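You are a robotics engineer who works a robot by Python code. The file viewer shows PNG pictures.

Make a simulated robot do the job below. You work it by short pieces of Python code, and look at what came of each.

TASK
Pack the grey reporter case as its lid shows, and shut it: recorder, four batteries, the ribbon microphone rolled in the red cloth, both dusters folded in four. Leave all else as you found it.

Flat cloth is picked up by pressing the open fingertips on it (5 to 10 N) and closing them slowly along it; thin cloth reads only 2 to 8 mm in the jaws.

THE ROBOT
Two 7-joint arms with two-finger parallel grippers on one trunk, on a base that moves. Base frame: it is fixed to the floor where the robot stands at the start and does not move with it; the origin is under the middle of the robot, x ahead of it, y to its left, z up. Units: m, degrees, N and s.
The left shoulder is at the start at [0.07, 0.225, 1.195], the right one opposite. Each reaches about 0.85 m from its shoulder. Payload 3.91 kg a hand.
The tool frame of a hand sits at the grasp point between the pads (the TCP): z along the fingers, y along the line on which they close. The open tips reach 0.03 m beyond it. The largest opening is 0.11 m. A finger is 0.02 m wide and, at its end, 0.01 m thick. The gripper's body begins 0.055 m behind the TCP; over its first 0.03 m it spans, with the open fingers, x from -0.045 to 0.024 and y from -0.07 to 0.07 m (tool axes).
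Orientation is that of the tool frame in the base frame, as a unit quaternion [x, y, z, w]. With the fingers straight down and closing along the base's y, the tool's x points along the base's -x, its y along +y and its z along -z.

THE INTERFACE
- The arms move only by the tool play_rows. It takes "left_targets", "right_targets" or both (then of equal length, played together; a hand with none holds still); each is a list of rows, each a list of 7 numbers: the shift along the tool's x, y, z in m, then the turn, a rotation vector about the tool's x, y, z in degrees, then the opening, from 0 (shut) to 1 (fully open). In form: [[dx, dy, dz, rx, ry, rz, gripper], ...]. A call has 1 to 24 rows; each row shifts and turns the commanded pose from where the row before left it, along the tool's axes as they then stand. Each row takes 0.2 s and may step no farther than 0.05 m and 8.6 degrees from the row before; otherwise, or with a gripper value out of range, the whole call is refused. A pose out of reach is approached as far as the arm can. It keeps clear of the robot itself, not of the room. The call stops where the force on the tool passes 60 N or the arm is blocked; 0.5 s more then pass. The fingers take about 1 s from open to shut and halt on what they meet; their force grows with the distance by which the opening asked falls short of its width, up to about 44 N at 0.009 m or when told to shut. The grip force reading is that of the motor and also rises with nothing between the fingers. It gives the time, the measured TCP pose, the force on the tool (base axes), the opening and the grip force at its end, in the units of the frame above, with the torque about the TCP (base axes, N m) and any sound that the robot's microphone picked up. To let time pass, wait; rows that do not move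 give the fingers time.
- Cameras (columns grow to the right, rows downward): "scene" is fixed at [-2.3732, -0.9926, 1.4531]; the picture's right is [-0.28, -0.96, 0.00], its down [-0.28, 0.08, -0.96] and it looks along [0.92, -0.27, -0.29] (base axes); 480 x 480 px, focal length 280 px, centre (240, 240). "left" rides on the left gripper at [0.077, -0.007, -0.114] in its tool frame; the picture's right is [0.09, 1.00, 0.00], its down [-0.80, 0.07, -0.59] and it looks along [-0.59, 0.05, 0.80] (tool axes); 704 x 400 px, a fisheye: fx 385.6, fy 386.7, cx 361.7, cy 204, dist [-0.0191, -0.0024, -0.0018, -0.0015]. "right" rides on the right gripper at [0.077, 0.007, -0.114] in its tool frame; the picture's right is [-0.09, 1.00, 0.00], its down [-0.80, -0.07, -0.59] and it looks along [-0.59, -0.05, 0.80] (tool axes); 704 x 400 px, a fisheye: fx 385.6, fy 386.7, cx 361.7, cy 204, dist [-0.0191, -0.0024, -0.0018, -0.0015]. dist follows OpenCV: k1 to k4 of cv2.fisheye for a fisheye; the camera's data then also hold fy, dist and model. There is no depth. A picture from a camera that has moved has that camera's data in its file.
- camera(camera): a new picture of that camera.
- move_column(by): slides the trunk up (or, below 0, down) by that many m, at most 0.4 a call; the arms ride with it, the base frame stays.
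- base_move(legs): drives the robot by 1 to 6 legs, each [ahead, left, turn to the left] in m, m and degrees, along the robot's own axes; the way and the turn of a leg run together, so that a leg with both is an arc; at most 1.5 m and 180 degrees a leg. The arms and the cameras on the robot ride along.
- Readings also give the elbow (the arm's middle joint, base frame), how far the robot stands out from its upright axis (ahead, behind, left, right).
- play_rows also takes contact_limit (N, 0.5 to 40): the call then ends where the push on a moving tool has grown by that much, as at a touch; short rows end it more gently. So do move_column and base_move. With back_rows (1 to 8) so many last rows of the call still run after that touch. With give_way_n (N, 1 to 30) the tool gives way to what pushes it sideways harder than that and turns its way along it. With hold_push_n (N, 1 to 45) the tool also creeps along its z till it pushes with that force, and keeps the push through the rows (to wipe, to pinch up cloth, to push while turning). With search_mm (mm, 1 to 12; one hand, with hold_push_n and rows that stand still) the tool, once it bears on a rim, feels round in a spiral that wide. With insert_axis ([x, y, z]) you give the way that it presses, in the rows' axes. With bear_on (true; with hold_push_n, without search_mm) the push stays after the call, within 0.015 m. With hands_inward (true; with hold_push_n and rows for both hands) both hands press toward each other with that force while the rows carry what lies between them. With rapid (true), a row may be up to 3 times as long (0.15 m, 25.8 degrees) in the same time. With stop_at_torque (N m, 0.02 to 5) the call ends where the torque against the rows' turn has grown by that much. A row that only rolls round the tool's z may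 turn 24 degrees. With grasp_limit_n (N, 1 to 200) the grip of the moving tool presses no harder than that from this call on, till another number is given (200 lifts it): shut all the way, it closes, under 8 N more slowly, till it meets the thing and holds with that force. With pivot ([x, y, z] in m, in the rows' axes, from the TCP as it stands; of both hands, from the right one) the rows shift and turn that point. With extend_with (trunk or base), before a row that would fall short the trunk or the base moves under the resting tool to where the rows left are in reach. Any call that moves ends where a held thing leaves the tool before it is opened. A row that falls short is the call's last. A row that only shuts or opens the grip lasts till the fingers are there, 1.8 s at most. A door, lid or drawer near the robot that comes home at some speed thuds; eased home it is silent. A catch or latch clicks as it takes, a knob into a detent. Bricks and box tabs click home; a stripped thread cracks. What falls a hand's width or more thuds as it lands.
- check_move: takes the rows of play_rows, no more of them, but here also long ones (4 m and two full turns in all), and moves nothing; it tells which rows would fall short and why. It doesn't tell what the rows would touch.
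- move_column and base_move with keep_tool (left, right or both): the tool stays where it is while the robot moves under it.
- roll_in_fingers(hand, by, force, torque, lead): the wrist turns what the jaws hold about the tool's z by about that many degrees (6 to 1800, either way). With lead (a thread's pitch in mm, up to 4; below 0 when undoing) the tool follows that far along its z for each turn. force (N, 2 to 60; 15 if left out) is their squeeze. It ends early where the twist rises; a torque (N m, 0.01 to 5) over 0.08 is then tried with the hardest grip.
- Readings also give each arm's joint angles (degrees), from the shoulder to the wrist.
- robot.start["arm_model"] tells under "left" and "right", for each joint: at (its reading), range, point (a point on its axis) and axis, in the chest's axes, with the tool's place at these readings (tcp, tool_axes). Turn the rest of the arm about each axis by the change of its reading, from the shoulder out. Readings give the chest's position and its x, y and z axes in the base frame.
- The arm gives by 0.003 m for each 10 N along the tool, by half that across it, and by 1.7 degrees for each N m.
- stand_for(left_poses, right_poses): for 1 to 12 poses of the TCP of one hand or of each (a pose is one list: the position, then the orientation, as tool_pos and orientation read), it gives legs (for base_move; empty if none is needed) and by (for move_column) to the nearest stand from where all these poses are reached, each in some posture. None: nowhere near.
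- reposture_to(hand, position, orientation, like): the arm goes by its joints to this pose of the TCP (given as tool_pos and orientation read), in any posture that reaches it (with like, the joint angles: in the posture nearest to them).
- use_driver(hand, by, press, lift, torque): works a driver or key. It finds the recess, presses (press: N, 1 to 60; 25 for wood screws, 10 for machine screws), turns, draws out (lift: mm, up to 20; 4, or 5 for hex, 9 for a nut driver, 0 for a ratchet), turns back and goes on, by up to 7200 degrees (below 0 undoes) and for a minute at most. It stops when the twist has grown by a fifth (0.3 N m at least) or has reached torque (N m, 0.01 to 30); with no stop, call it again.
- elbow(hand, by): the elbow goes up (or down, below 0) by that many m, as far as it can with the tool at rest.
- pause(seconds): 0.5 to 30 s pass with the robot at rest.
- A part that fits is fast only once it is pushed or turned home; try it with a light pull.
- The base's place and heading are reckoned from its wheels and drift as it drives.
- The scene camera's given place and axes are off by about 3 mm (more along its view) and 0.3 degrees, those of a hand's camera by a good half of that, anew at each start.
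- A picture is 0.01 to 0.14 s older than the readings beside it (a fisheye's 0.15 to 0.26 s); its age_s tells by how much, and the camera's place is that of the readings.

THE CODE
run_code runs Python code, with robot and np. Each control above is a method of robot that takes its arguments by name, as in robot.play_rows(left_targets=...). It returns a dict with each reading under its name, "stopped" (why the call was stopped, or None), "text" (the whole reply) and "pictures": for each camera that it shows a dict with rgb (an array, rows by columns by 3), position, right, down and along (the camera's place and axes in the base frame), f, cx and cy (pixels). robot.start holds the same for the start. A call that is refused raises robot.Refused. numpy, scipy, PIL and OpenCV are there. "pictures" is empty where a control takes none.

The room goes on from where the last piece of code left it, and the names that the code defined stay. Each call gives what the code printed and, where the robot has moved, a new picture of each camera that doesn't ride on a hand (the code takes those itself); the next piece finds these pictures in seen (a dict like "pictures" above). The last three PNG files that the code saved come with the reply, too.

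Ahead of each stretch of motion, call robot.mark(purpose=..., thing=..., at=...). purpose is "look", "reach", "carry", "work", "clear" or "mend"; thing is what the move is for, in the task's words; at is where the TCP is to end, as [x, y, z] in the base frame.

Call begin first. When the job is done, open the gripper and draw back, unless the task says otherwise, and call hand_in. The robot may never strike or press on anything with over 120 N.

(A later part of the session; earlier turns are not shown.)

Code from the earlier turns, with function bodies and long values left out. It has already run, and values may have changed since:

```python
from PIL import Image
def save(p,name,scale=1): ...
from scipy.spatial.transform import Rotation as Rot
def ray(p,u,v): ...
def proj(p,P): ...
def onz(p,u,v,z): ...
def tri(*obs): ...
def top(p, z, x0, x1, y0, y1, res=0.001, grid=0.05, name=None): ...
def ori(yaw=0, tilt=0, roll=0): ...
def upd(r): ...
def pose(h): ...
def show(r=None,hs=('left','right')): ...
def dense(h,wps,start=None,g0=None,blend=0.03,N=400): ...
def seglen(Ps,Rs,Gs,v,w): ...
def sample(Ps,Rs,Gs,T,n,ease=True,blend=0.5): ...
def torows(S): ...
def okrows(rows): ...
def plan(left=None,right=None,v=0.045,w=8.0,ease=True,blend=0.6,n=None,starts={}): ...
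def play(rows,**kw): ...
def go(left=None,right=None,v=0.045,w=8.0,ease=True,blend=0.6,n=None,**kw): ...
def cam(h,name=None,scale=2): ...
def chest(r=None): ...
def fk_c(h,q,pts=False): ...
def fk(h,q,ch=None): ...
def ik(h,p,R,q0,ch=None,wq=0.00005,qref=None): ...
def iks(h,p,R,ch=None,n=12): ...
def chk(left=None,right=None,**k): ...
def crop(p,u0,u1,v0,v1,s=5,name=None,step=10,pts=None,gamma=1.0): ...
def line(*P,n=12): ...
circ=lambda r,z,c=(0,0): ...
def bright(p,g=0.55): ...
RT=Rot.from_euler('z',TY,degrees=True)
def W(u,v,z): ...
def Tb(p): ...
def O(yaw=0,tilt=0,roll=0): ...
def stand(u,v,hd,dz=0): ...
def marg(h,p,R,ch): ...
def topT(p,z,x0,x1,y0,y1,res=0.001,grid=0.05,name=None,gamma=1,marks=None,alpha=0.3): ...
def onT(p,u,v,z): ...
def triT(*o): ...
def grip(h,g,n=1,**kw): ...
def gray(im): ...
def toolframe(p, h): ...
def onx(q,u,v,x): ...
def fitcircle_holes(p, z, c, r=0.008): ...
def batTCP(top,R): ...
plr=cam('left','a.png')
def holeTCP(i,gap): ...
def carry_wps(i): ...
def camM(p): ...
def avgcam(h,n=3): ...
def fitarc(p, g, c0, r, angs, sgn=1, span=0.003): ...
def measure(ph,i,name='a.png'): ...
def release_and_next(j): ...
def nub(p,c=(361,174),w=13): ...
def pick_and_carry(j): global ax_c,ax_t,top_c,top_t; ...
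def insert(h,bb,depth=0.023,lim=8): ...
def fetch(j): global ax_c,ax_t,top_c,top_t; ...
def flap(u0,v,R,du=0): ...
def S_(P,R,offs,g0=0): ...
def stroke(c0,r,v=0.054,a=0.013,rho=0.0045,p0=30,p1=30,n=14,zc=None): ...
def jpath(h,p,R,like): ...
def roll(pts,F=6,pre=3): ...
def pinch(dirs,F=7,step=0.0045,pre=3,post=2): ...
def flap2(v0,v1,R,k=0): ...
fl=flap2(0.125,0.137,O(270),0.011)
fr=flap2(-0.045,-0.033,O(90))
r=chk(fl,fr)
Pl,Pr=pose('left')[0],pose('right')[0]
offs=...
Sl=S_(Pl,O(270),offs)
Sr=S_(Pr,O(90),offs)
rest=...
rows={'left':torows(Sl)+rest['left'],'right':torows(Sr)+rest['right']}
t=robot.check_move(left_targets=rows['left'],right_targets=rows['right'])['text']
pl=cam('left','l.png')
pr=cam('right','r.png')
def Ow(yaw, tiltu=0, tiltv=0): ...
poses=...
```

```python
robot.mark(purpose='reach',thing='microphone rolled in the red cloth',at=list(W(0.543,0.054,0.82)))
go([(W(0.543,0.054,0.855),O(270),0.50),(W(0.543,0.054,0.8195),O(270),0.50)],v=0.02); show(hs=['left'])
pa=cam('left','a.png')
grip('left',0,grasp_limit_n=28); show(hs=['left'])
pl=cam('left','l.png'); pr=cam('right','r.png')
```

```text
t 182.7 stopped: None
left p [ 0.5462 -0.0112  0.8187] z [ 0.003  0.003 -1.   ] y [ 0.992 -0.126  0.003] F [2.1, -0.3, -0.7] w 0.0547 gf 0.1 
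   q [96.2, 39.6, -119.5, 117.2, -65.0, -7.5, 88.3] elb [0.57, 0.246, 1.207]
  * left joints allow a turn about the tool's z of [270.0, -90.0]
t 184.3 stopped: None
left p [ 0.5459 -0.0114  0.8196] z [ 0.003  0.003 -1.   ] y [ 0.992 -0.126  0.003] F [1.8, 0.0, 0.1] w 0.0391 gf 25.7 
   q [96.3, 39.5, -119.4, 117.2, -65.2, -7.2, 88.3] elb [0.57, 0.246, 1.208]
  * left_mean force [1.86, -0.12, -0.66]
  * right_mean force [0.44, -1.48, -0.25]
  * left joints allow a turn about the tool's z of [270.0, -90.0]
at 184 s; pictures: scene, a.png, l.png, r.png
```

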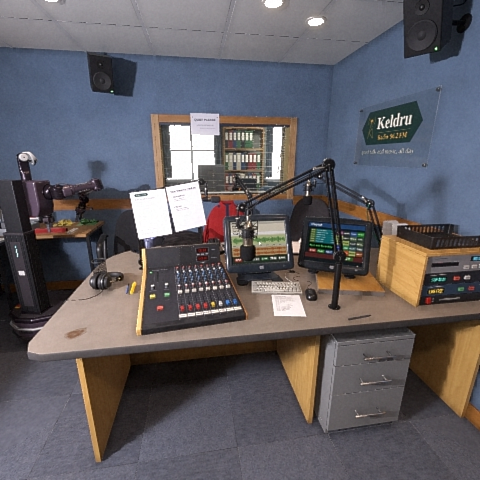

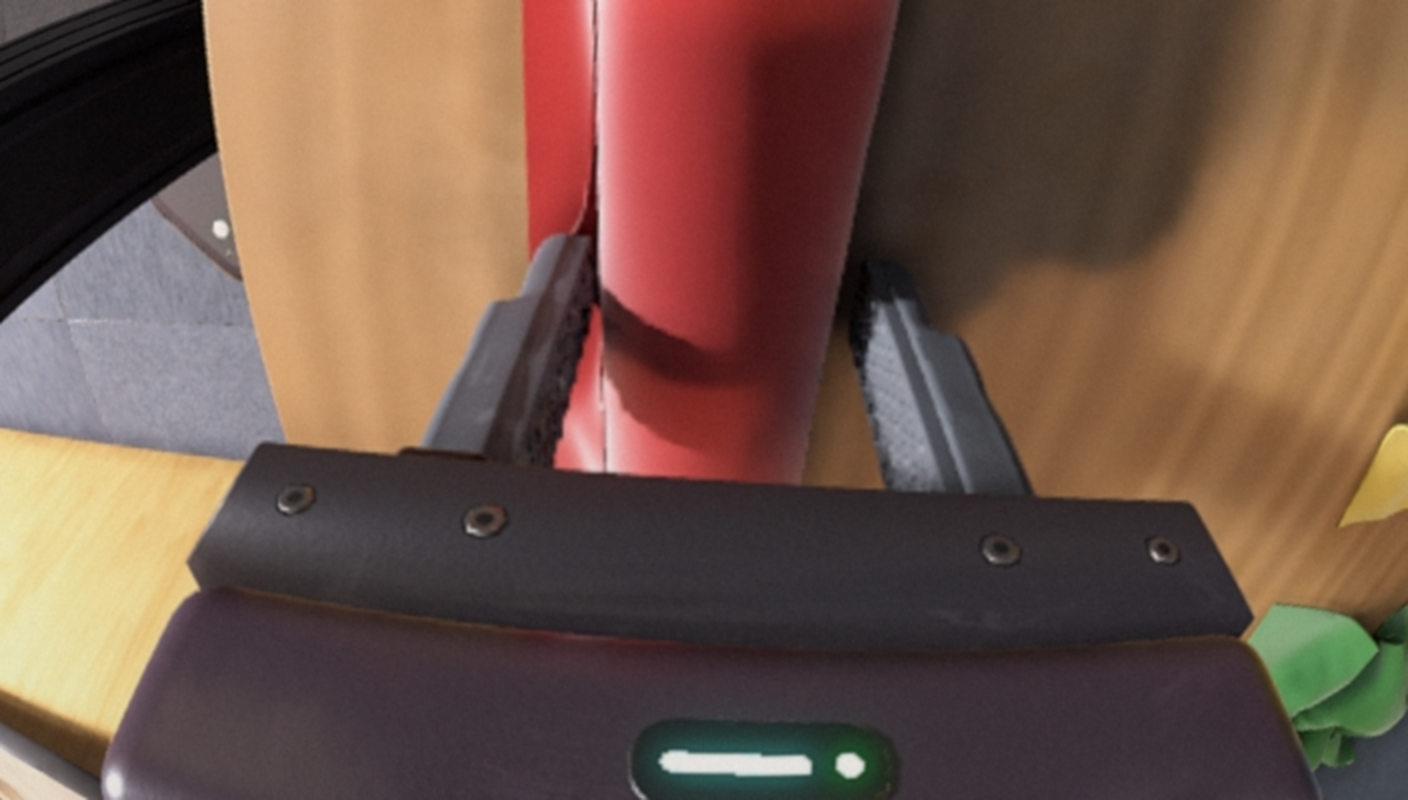

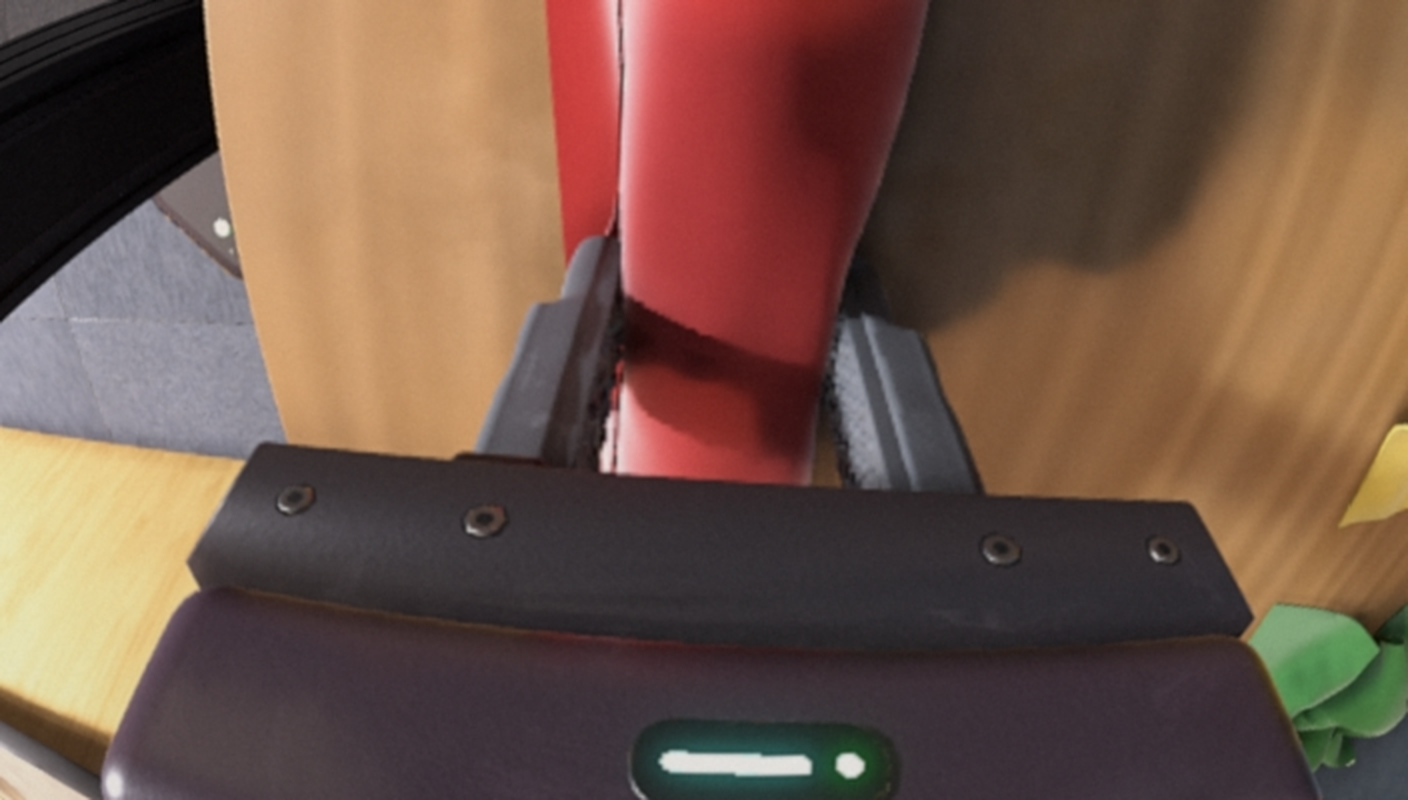

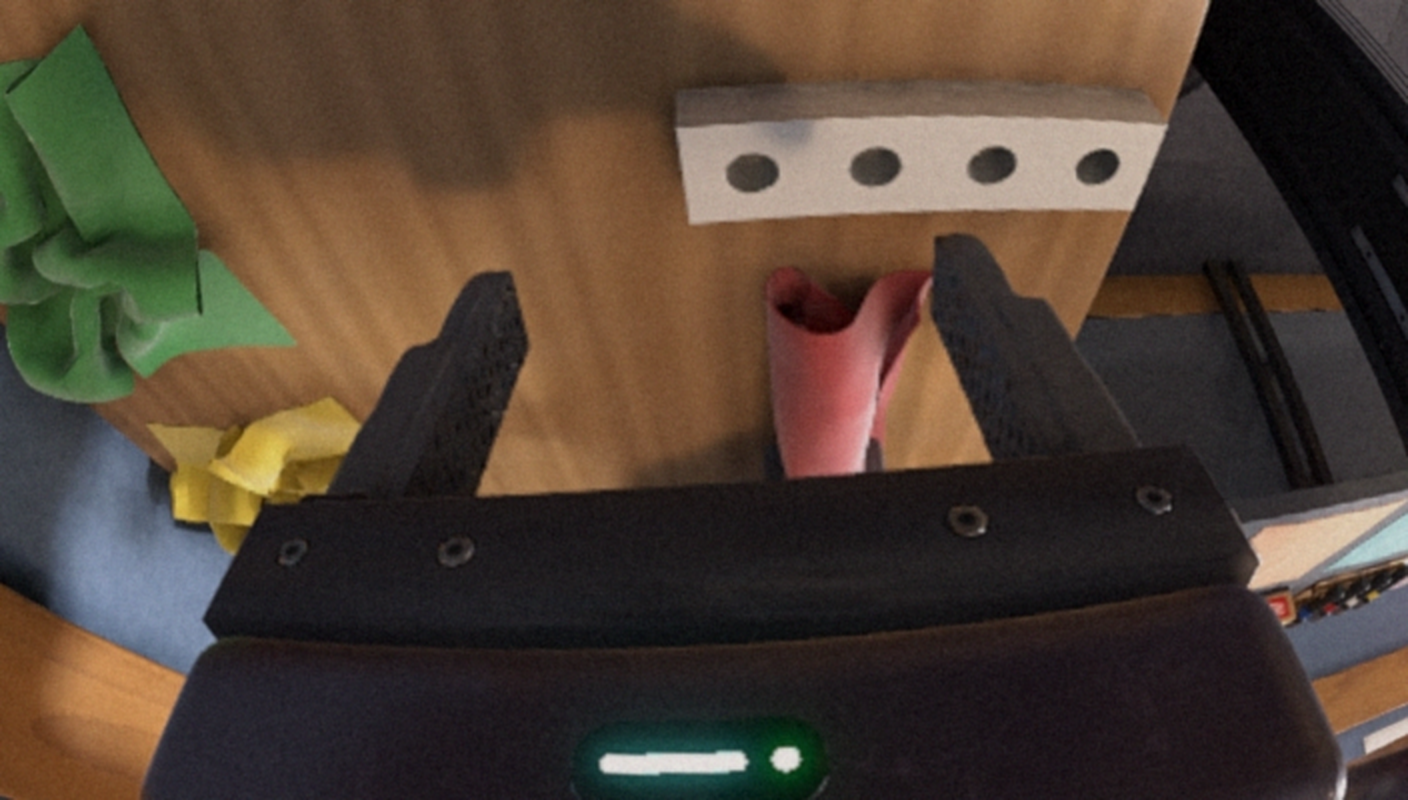

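```python
robot.mark(purpose='carry',thing='microphone rolled in the red cloth',at=list(W(0.497,0.405,0.828)))
go([(W(0.543,0.054,0.868),O(270))],v=0.016); show(hs=['left'])
pl=cam('left','l.png'); pr=cam('right','r.png')
```

```text
t 185.8 stopped: None
left p [ 0.5455 -0.0107  0.8678] z [ 0.     0.003 -1.   ] y [ 0.993 -0.119 -0.   ] F [1.7, -0.7, -4.5] w 0.0391 gf 25.3 
   q [102.8, 41.7, -116.4, 121.9, -70.0, -1.3, 91.6] elb [0.564, 0.258, 1.233]
  * left joints allow a turn about the tool's z of [270.0, -80.0]
at 186 s; pictures: scene, l.png, r.png
```

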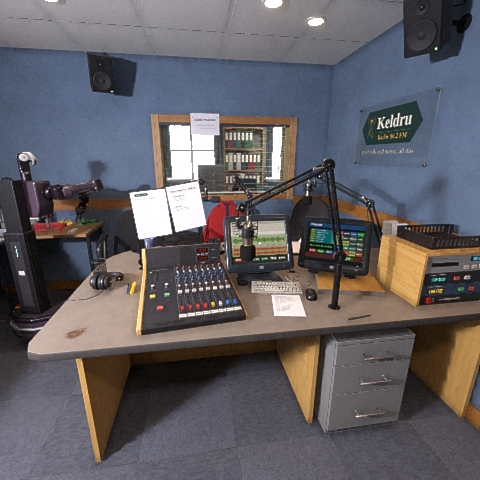

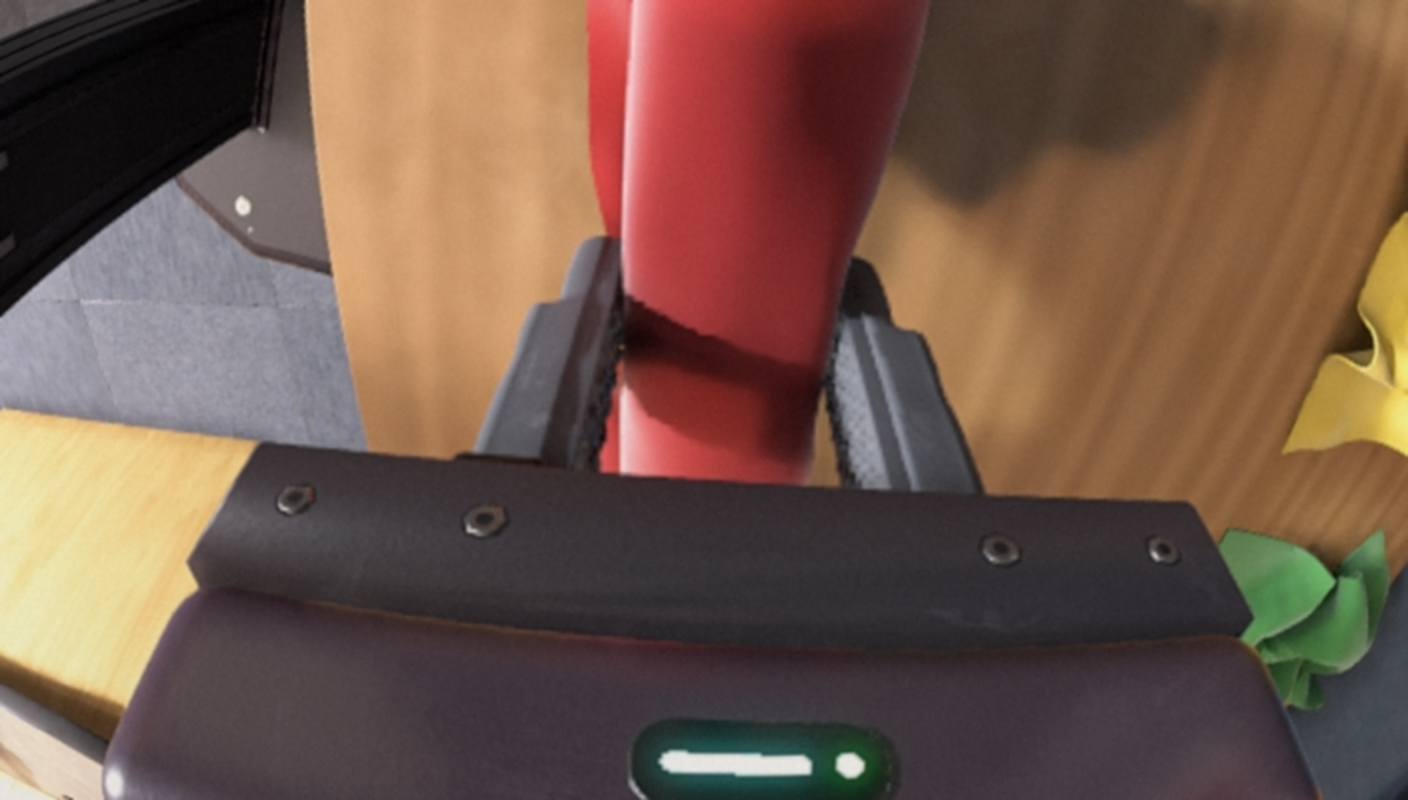

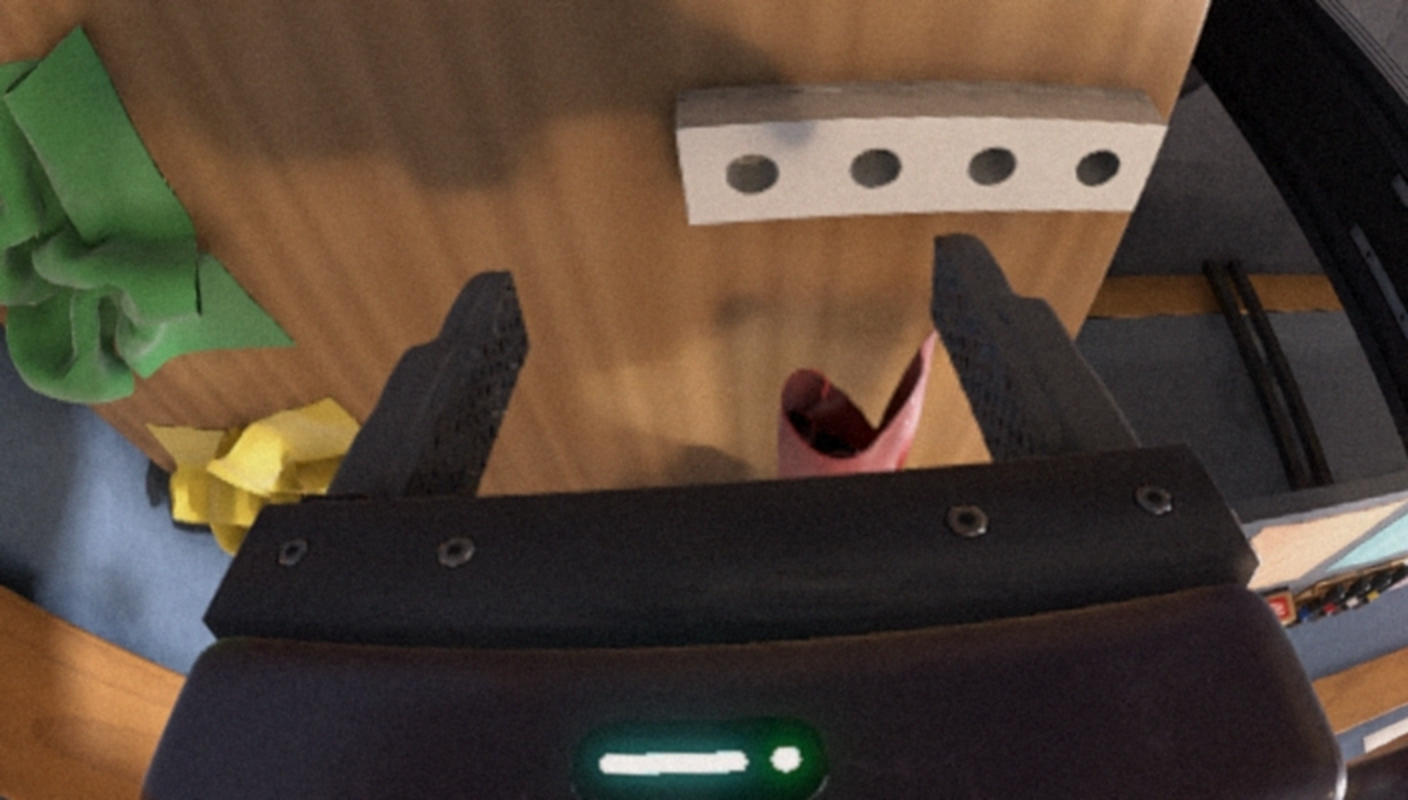

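```python
lw=[(W(0.56,0.055,0.915),O(268)),(W(0.65,0.06,0.945),O(255))]
r=chk(lw); assert 'short' not in r['text']
go(lw,v=0.03)
r=upd(robot.base_move(legs=[[0.012,0.0,31.0]],contact_limit=15)); show(); print(r['robot x, y, heading'],Tb(pose('left')[0]),Tb(pose('right')[0]))
lw=[(W(0.60,0.407,0.925),O(270))]
chk(lw+[(W(0.60,0.407,0.88),O(270)),(W(0.522,0.407,0.858),O(270)),(W(0.498,0.407,0.829),O(270)),(W(0.498,0.407,0.92),O(270))])
pl=cam('left','l.png'); pr=cam('right','r.png')
```

```text
CHECK: every row is in reach
t 194.7 stopped: None
left p [0.5921 0.2445 0.9444] z [ 0.001 -0.008 -1.   ] y [ 0.988  0.152 -0.001] F [1.8, 0.9, -5.1] w 0.0391 gf 25.6 
   q [114.3, 38.9, -118.3, 103.6, -72.9, 15.2, 61.0] elb [0.371, 0.424, 1.283]
right p [ 0.6288 -0.0147  0.8992] z [-0.153  0.345 -0.926] y [-0.914 -0.406 -0.001] F [0.9, -2.3, 1.0] w 0.0878 gf 0.1 
   q [100.1, 37.4, -111.4, 100.1, -56.1, 19.3, 51.8] elb [0.529, -0.353, 1.227]
[0.1505, -0.022, 10.0] [0.55843817 0.31386219 0.9444    ] [0.62601183 0.06094851 0.8992    ]
CHECK: every row is in reach
at 195 s; pictures: scene, l.png, r.png
```

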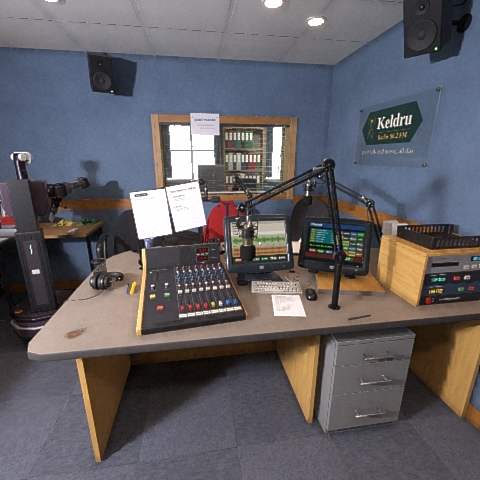

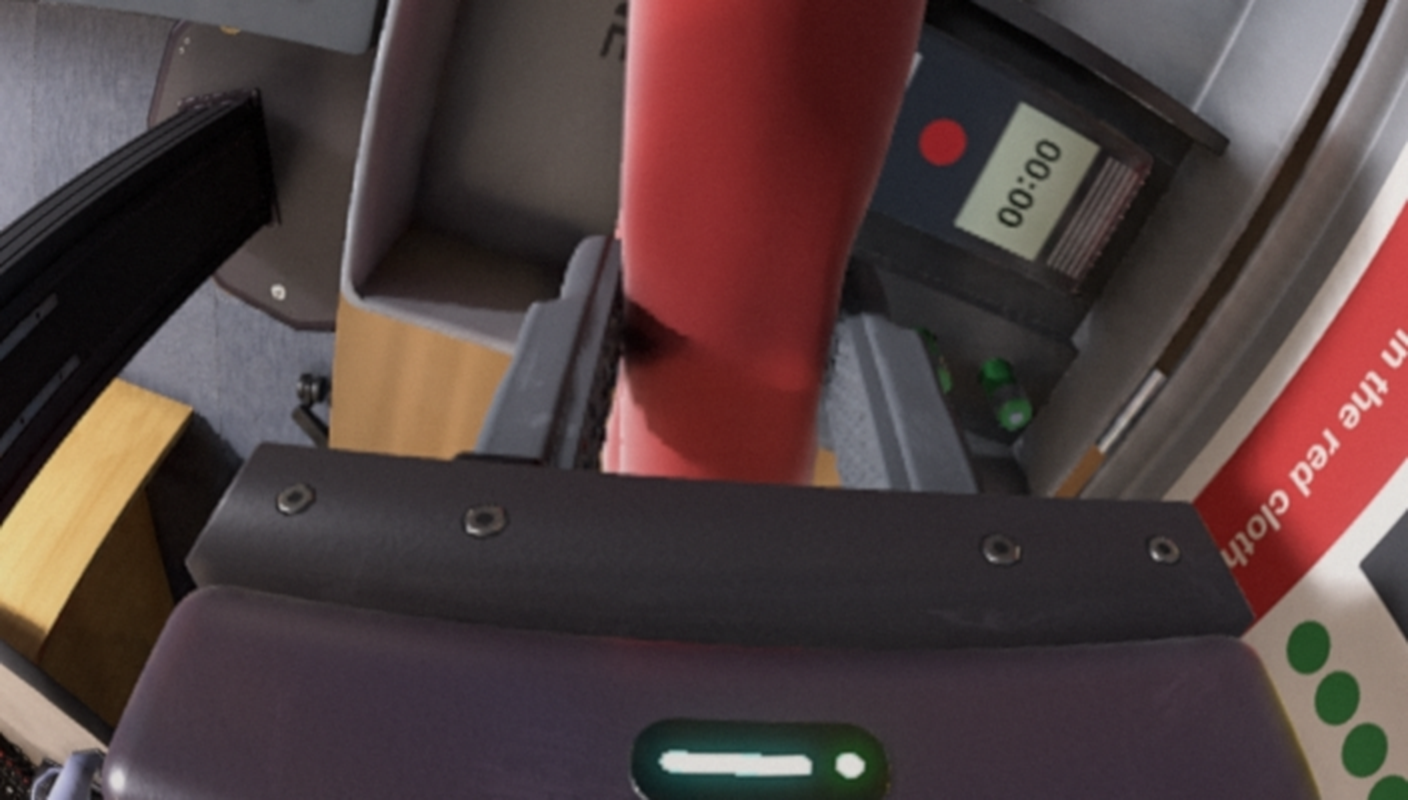

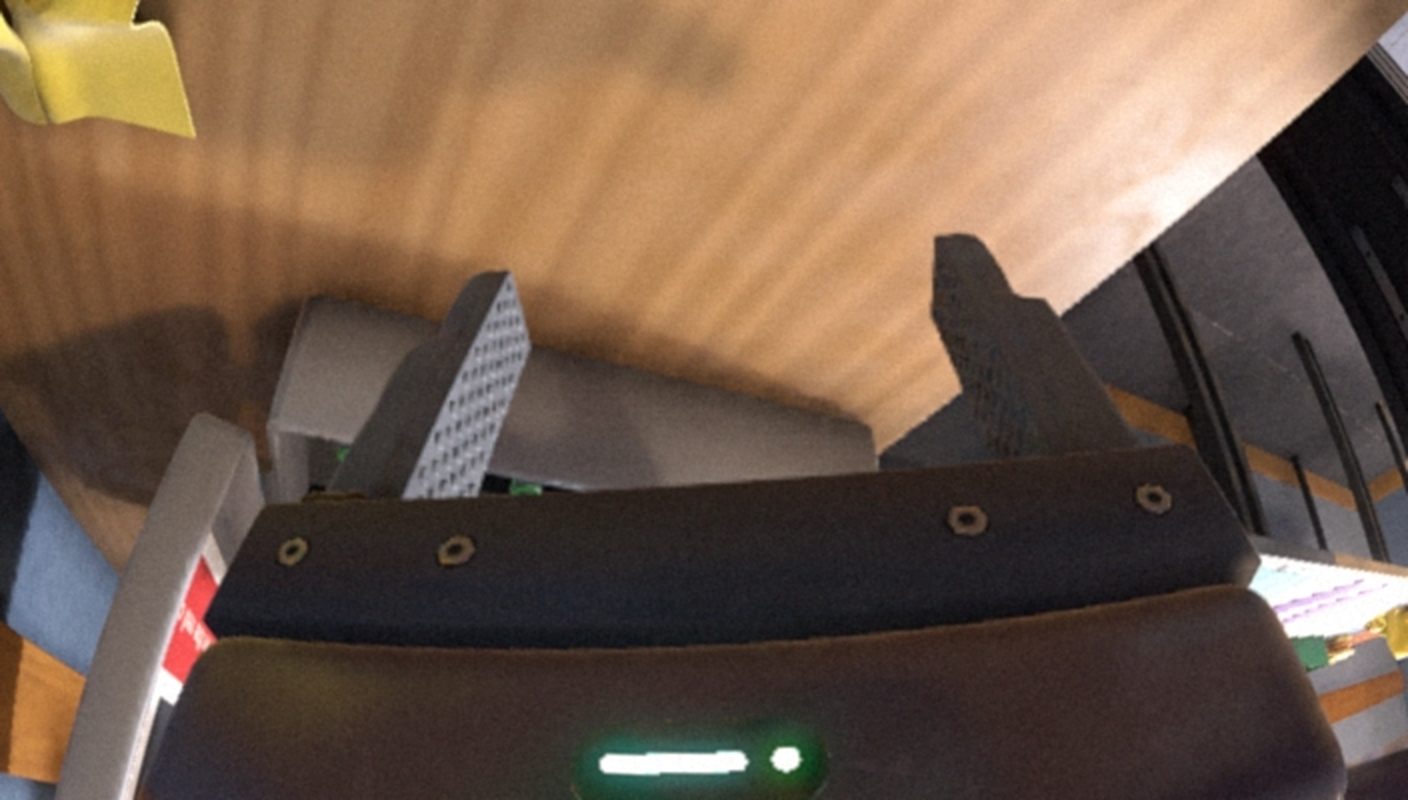

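```python
pk1=pl
go(lw,v=0.035); show(hs=['left'])
pl=cam('left','l.png')
Image.fromarray(np.hstack([topT(p,z,0.42,0.76,0.20,0.50,0.0005,0.01,gamma=0.6) for p,z in ((pl,0.848),(pl,0.788))])).save('a.png')
print('red button',onT(pk1,471.5,71,0.816),onT(plr,382.5,71,0.816))
```

```text
t 196.3 stopped: None
left p [0.644  0.3317 0.9253] z [ 0.005 -0.003 -1.   ] y [ 0.993 -0.119  0.006] F [2.0, -0.9, -5.5] w 0.0391 gf 25.1 
   q [112.4, 38.6, -125.4, 85.6, -69.9, 18.6, 28.2] elb [0.375, 0.424, 1.274]
  * left joints allow a turn about the tool's z of [210.0, -150.0]
red button [0.6243 0.3446 0.816 ] [0.6197 0.3459 0.816 ]
at 196 s; pictures: scene, l.png, a.png
```

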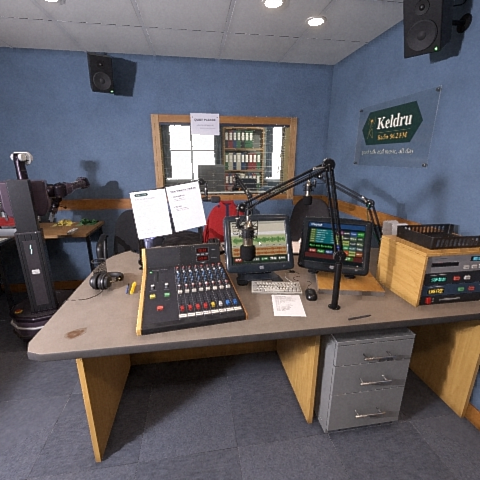

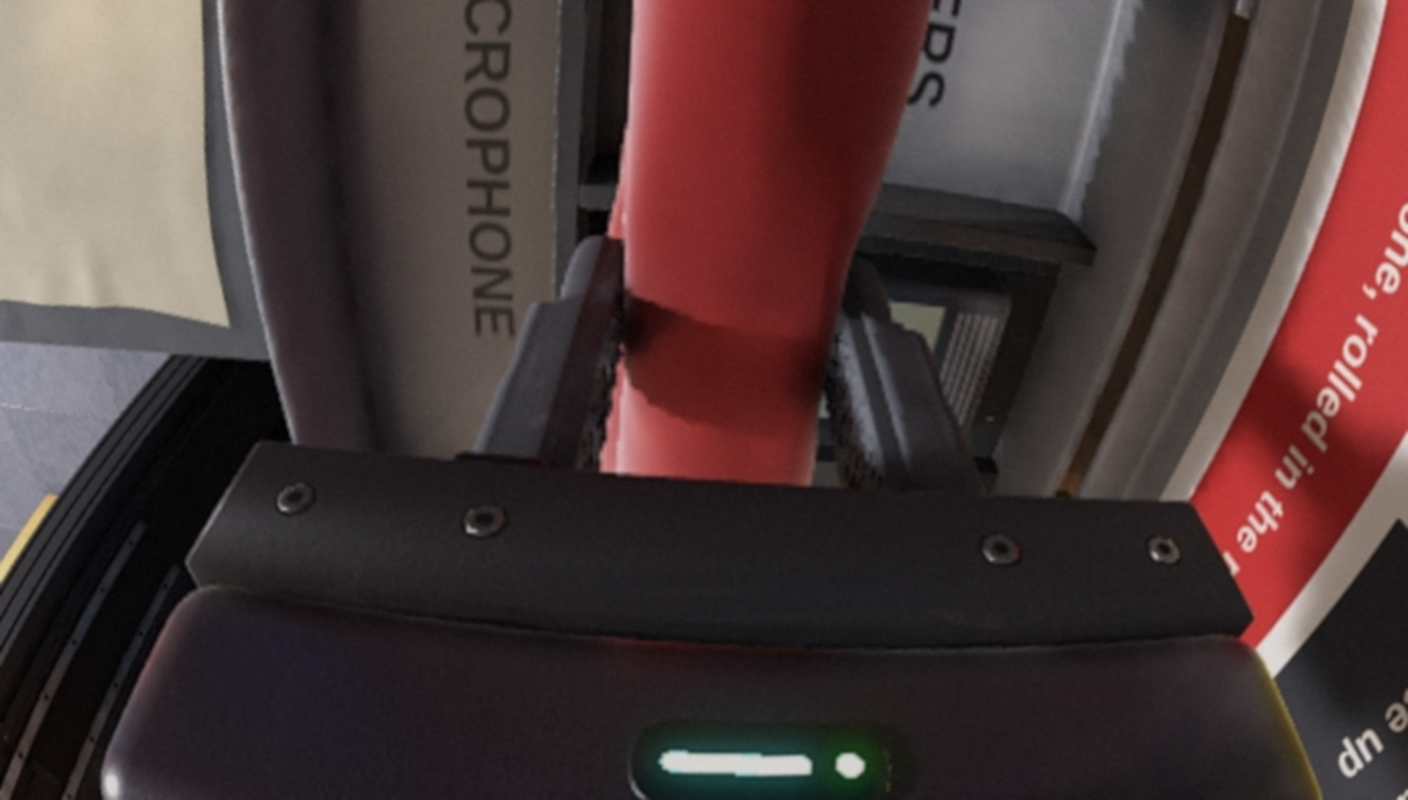

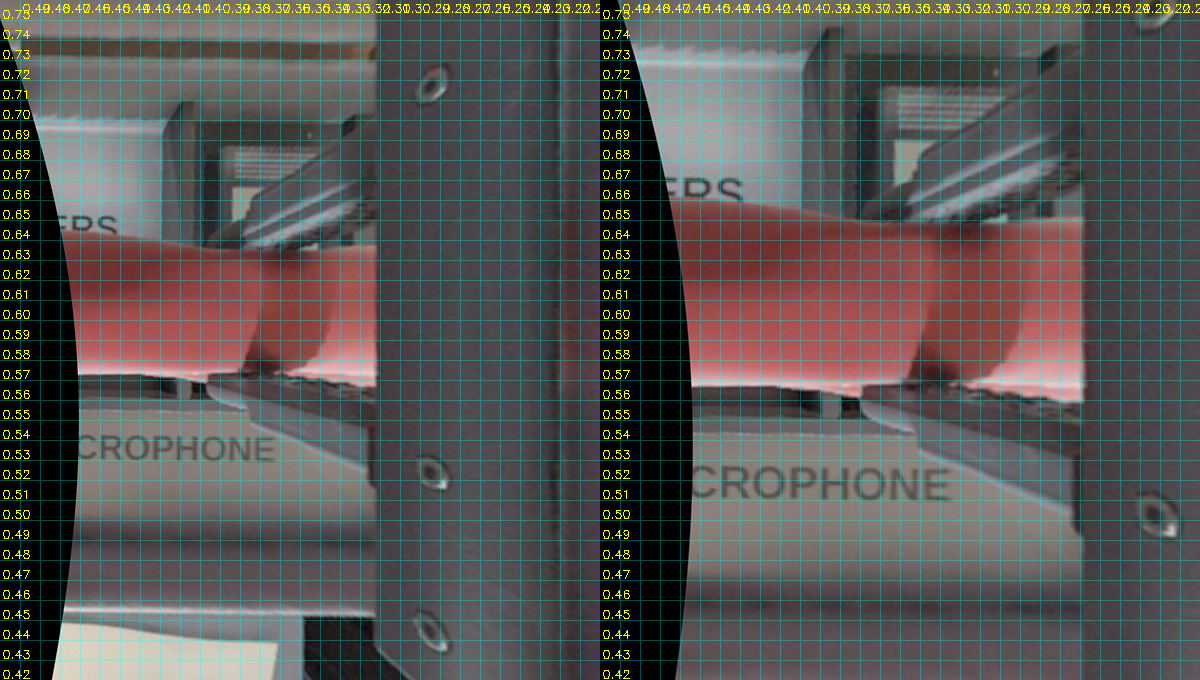

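```python
Rr_=O(269.3); v_=0.405
lw=[(W(0.602,v_,0.882),Rr_),(W(0.562,v_,0.869),Rr_),(W(0.528,v_,0.859),Rr_),(W(0.509,v_,0.846),Rr_),(W(0.504,v_,0.836),Rr_)]
r=chk(lw); assert 'short' not in r['text']
go(lw,v=0.016,blend=0.4); show(hs=['left'])
pa=cam('left','a.png')
go([(W(0.503,v_,0.823),Rr_)],v=0.003,ease=False,contact_limit=5); show(hs=['left']); print(Tb(pose('left')[0]))
pl=cam('left','l.png')
```

```text
CHECK: every row is in reach
t 199.4 stopped: None
left p [0.5488 0.3425 0.8361] z [-0.004  0.007 -1.   ] y [ 0.991 -0.134 -0.005] F [1.6, 0.0, -3.9] w 0.0391 gf 25.3 
   q [102.5, 54.1, -123.7, 102.8, -65.8, 1.6, 29.4] elb [0.322, 0.474, 1.221]
  * left joints allow a turn about the tool's z of [200.0, -150.0]
STOPPED stopped in row 5 (left hand): the force on the tool changed by as much as was asked; the commanded pose now lies on the row's line, as far along as the tool got
t 201.0 stopped: stopped in row 5 (left hand): the force on the tool changed by as much as was asked; the commanded pose now lies on the row's line, as far along as the tool got
left p [0.5487 0.3419 0.8285] z [ 0.001 -0.002 -1.   ] y [ 0.991 -0.137  0.002] F [2.3, 1.8, -2.4] w 0.0391 gf 25.3 
   q [101.3, 54.2, -123.6, 102.3, -64.5, 1.2, 28.7] elb [0.322, 0.475, 1.217]
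  * left joints allow a turn about the tool's z of [200.0, -150.0]
  * stopped in row 5 (left hand) the force on the tool changed by as much as was asked; the commanded pose now lies on the row's line, as far along as the tool got
[0.50365117 0.40534282 0.8285    ]
at 201 s; pictures: scene, a.png, l.png
```

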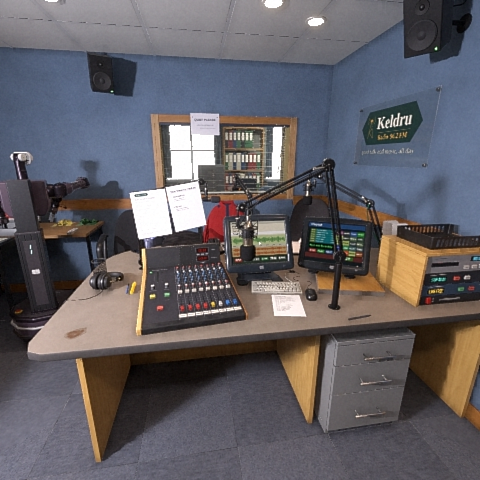

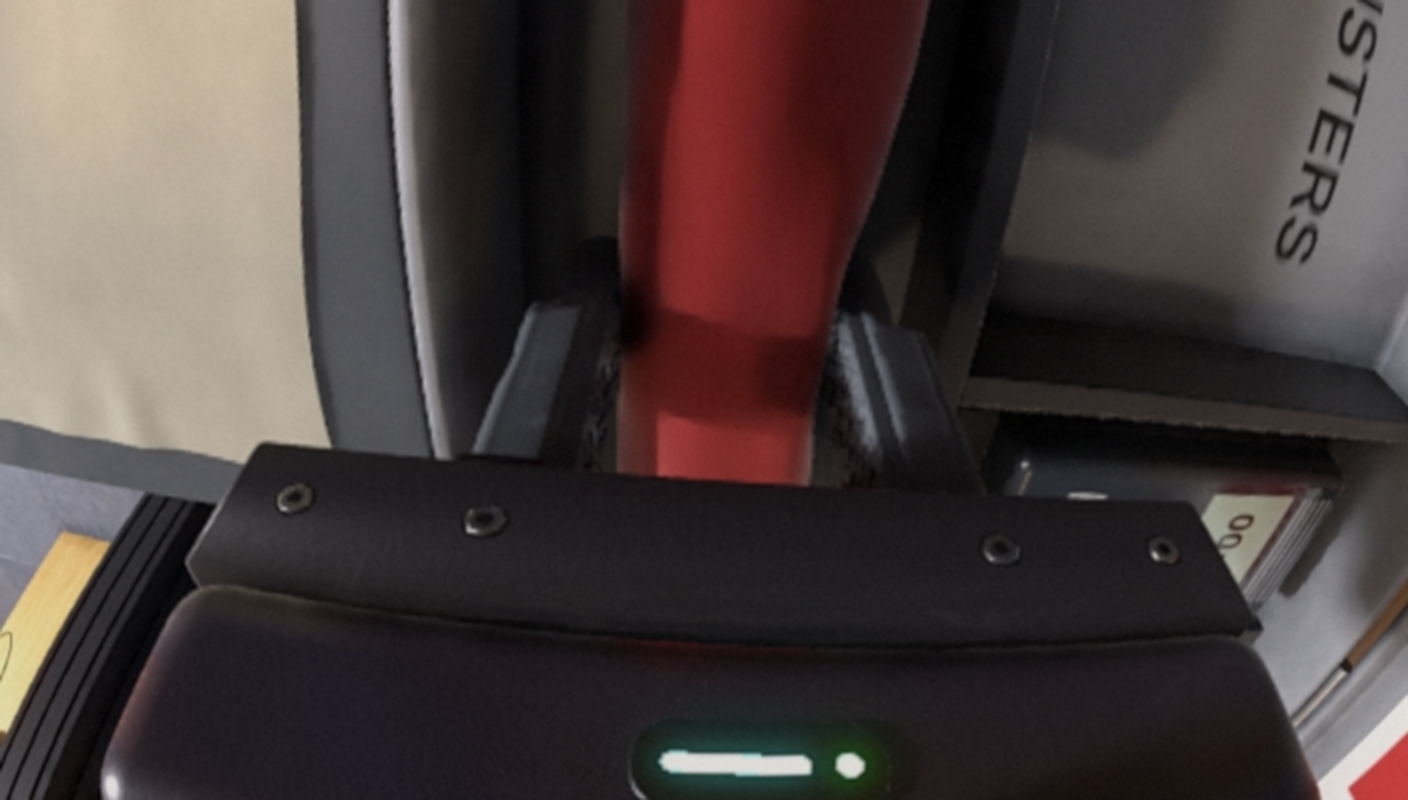

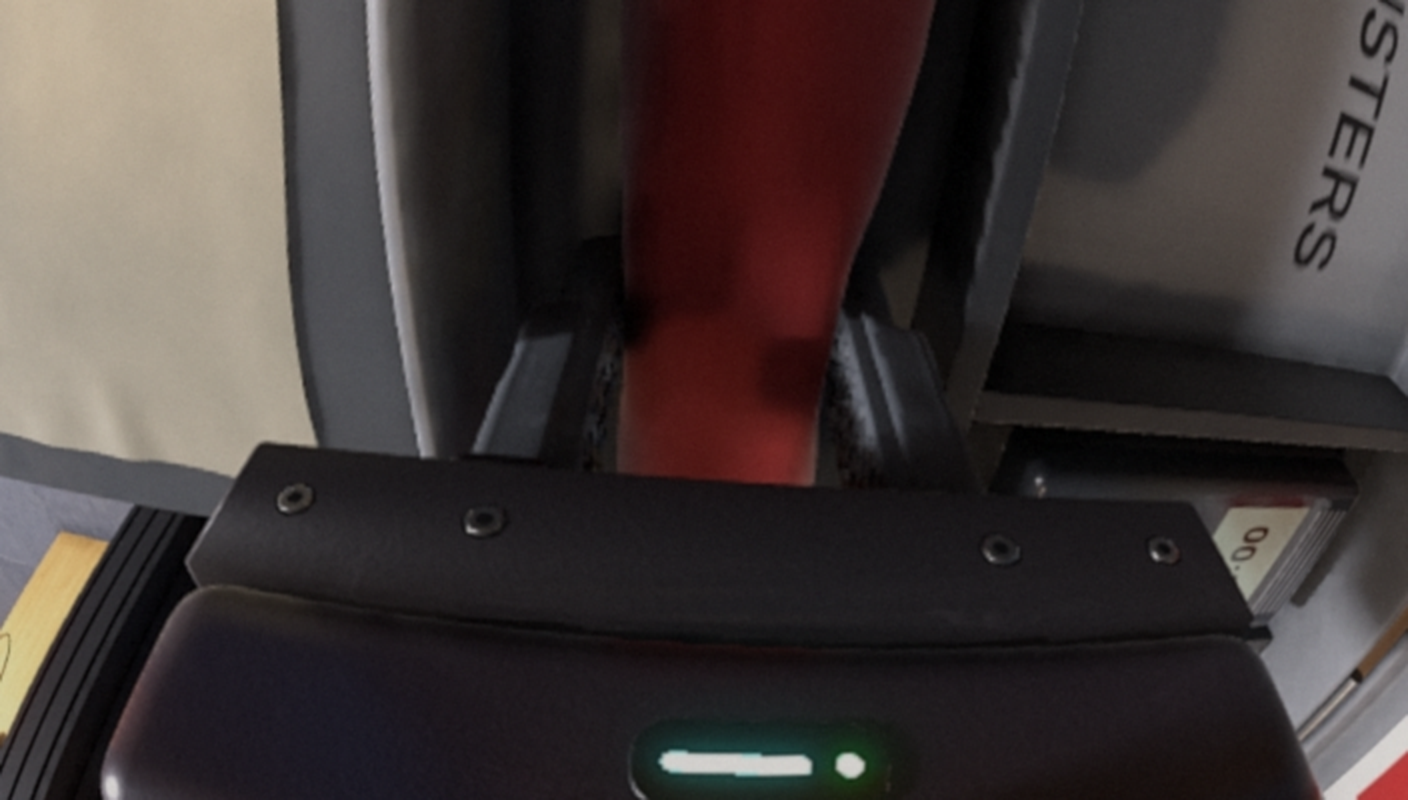

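```python
robot.mark(purpose='clear',thing='microphone rolled in the red cloth',at=list(W(0.504,0.40,0.93)))
grip('left',0.465)
P,R=pose('left')
lw=[(P+[0,0,0.05],Rr_,0.465),(W(0.51,0.39,0.93),O(275),0.45),(W(0.535,0.33,0.965),O(335),0.36)]
r=chk(lw); assert 'short' not in r['text']
go(lw,v=0.03); show(hs=['left'])
pl=cam('left','l.png')
poses=[('left','yL',W(0.797,0.138,0.81),O(335)),('right','yR',W(0.805,0.0,0.81),O(90)),
('left','hi',W(0.52,0.15,1.10),O(320)),('right','hi',W(0.52,-0.07,1.10),O(90)),('left','hi2',W(0.70,0.12,1.08),O(335)),('right','hi2',W(0.70,-0.05,1.08),O(90)),('left','near',W(0.50,0.16,0.82),O(330)),('right','near',W(0.50,-0.07,0.82),O(90)),
('left','dus',W(0.635,0.55,0.98),O(360)),('left','dus2',W(0.635,0.42,0.83),O(360))]
for st in [(0.20,0,12,-0.03),(0.21,0,17,-0.03),(0.20,0,6,-0.03)]:
    ch=stand(*st); print(st)
    for h,n,p,R in poses:
        q,e,m=marg(h,p,R,ch); print('   ',h,n,np.round(q),round(e,3),round(m))
```

```text
CHECK: every row is in reach
t 205.0 stopped: None
left p [0.5715 0.2628 0.9655] z [-0.006  0.002 -1.   ] y [ 0.525  0.851 -0.002] F [2.1, 1.4, -0.9] w 0.0391 gf 0.2 
   q [119.1, 43.2, -119.8, 108.0, -75.2, 16.9, 109.8] elb [0.348, 0.438, 1.294]
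  * left joints allow a turn about the tool's z of [290.0, -60.0]
(0.2, 0, 12, -0.03)
    left yL [  90.  -14. -135.   32.  -63.   37.  108.] 0.0 9
    right yR [  92.   13. -117.   58.  -68.   16.   59.] 0.0 16
    left hi [ 147.   28. -110.  122.  -71.   47.  130.] 0.0 13
    right hi [ 153.   43. -109.  135.  -75.   49.  103.] 0.0 9
    left hi2 [ 135.    1. -125.   78.  -68.   51.  125.] 0.0 16
    right hi2 [ 142.   26. -129.   99.  -71.   43.   76.] 0.0 13
    left near [  99.   29. -117.  124.  -66.   -6.  140.] 0.0 18
    right near [  99.   38. -120.  135.  -67.  -12.  105.] 0.0 9
    left dus [ 124.   48. -138.   69.  -79.   28.   92.] 0.0 5
    left dus2 [  99.   50. -117.   86.  -70.    7.  114.] 0.0 14
(0.21, 0, 17, -0.03)
    left yL [ 56. -17. -12.  31. -52. -89.  31.] 0.0 6
    right yR [  94.   24. -117.   70.  -67.   12.   64.] 0.0 17
    left hi [ 146.   24. -108.  120.  -69.   47.  129.] 0.0 15
    right hi [ 155.   49. -108.  140.  -79.   52.  107.] 0.0 4
    left hi2 [ 134.   -4. -123.   74.  -68.   52.  123.] 0.0 16
    right hi2 [ 146.   34. -131.  106.  -74.   41.   79.] 0.0 10
    left near [  99.   23. -117.  122.  -66.   -4.  139.] 0.0 18
    right near [  98.   43. -121.  140.  -69.  -15.  109.] 0.0 4
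    left dus [ 122.   40. -137.   66.  -77.   32.   93.] 0.0 7
    left dus2 [  99.   43. -117.   84.  -69.    9.  114.] 0.0 15
(0.2, 0, 6, -0.03)
    left yL [  90.    1. -119.   44.  -69.   21.  106.] 0.0 15
    right yR [  90.    1. -118.   46.  -69.   20.   55.] 0.0 15
    left hi [ 150.   35. -112.  127.  -73.   47.  133.] 0.0 11
    right hi [ 150.   36. -108.  131.  -72.   48.  100.] 0.0 12
    left hi2 [ 136.   10. -126.   85.  -69.   48.  128.] 0.0 15
    right hi2 [ 139.   18. -127.   93.  -69.   45.   74.] 0.0 15
    left near [  99.   36. -118.  129.  -67.   -8.  143.] 0.0 15
    right near [ 100.   30. -119.  131.  -65.   -9.  103.] 0.0 13
    left dus [ 130.   59. -138.   73.  -84.   22.   91.] 0.0 0
    left dus2 [  98.   61. -115.   91.  -72.    4.  114.] 0.0 12
at 205 s; pictures: scene, l.png
```

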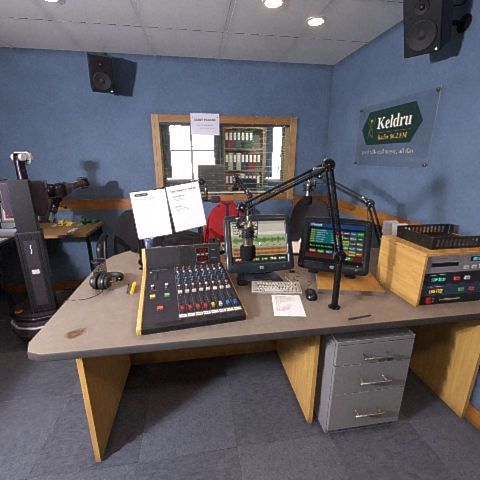

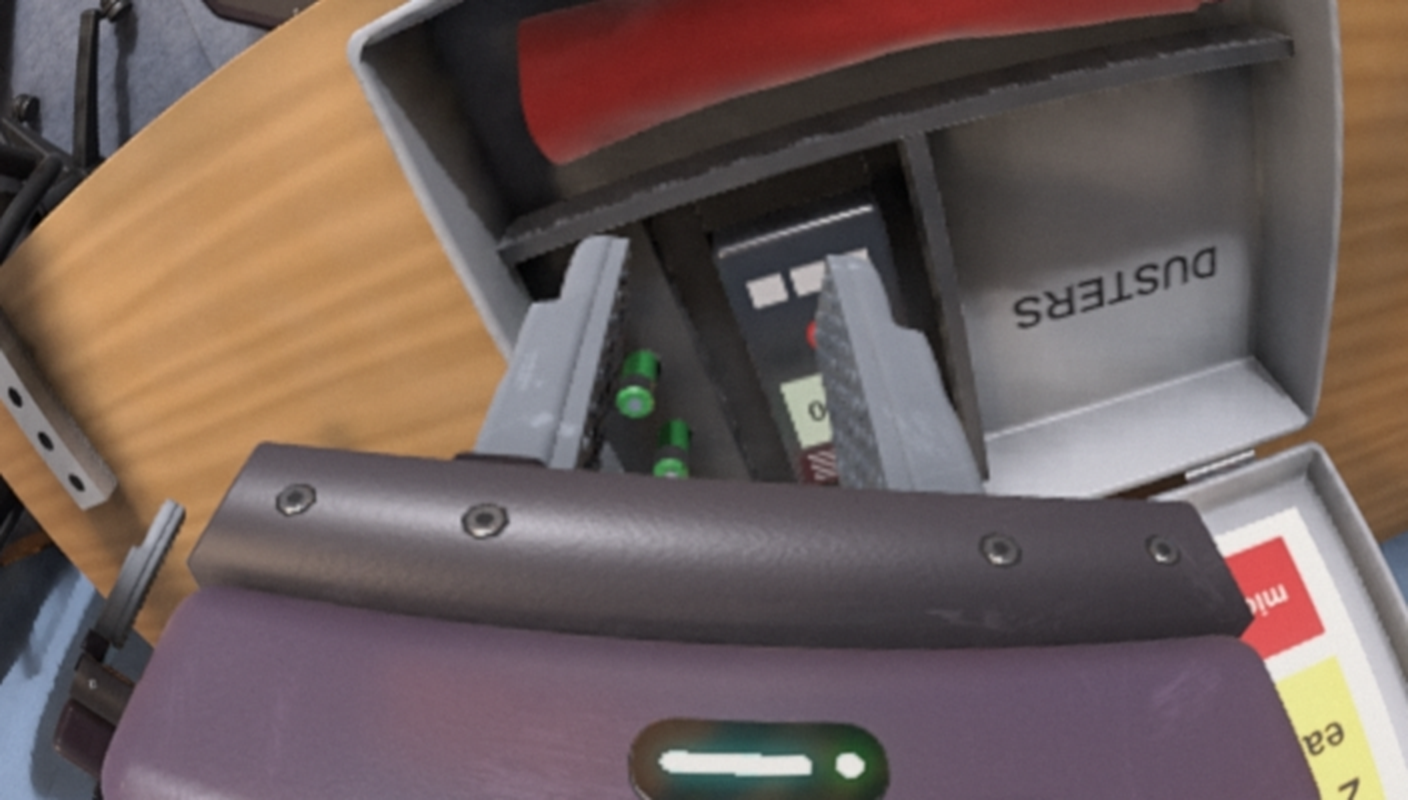

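```python
plroll=pl
robot.mark(purpose='reach',thing='yellow duster',at=list(W(0.797,0.135,0.811)))
r=upd(robot.base_move(legs=[[0.052,-0.007,-9.0]],contact_limit=15)); print(r['stopped'],r['robot x, y, heading'],Tb(pose('left')[0]),Tb(pose('right')[0]))
gp=0.034/0.11
lw=[(W(0.67,0.17,0.945),O(335),gp),(W(0.765,0.13,0.905),O(335),gp)]
rw=[(W(0.73,-0.02,0.90),O(95,10),0.55),(W(0.80,-0.02,0.89),O(90),gp)]
r=chk(lw+[(W(0.797,0.135,0.811),O(335))],rw+[(W(0.805,0.0,0.811),O(90))])
```

```text
None [0.2043, -0.0239, 0.8] [0.6352463  0.27097909 0.9661    ] [ 0.68211166 -0.00891785  0.9       ]
CHECK: every row is in reach
at 207 s; pictures: scene
```

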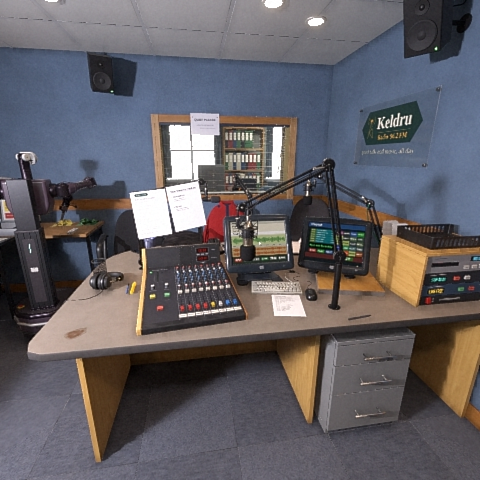

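```python
lw=[(W(0.67,0.17,0.945),O(335),gp),(W(0.755,0.135,0.905),O(335),gp)]
rw=[(W(0.73,-0.03,0.90),O(95,10),0.55),(W(0.79,-0.025,0.89),O(90),gp)]
r=chk(lw,rw); assert 'short' not in r['text']
go(lw,rw,v=0.035); show()
pl=cam('left','l.png'); pr=cam('right','r.png')
Image.fromarray(np.hstack([topT(p,0.783,0.70,1.02,-0.12,0.26,0.0005,0.02,gamma=0.8) for p in (pl,pr)])).save('a.png')
```

```text
CHECK: every row is in reach
t 209.8 stopped: None
left p [0.7671 0.0436 0.9052] z [ 0.005  0.003 -1.   ] y [0.527 0.85  0.005] F [1.1, 0.1, -1.2] w 0.0331 gf 0.0 
   q [103.6, 9.0, -117.7, 70.5, -70.0, 20.4, 119.1] elb [0.559, 0.238, 1.252]
right p [ 0.7823 -0.1201  0.89  ] z [ 0.003 -0.    -1.   ] y [-0.993  0.116 -0.003] F [-0.5, 0.5, 1.2] w 0.0338 gf 0.0 
   q [100.6, 15.6, -116.3, 69.7, -71.1, 17.3, 62.5] elb [0.567, -0.304, 1.236]
  * left joints allow a turn about the tool's z of [310.0, -60.0]
  * right joints allow a turn about the tool's z of [110.0, -250.0]
at 210 s; pictures: scene, l.png, r.png, a.png
```

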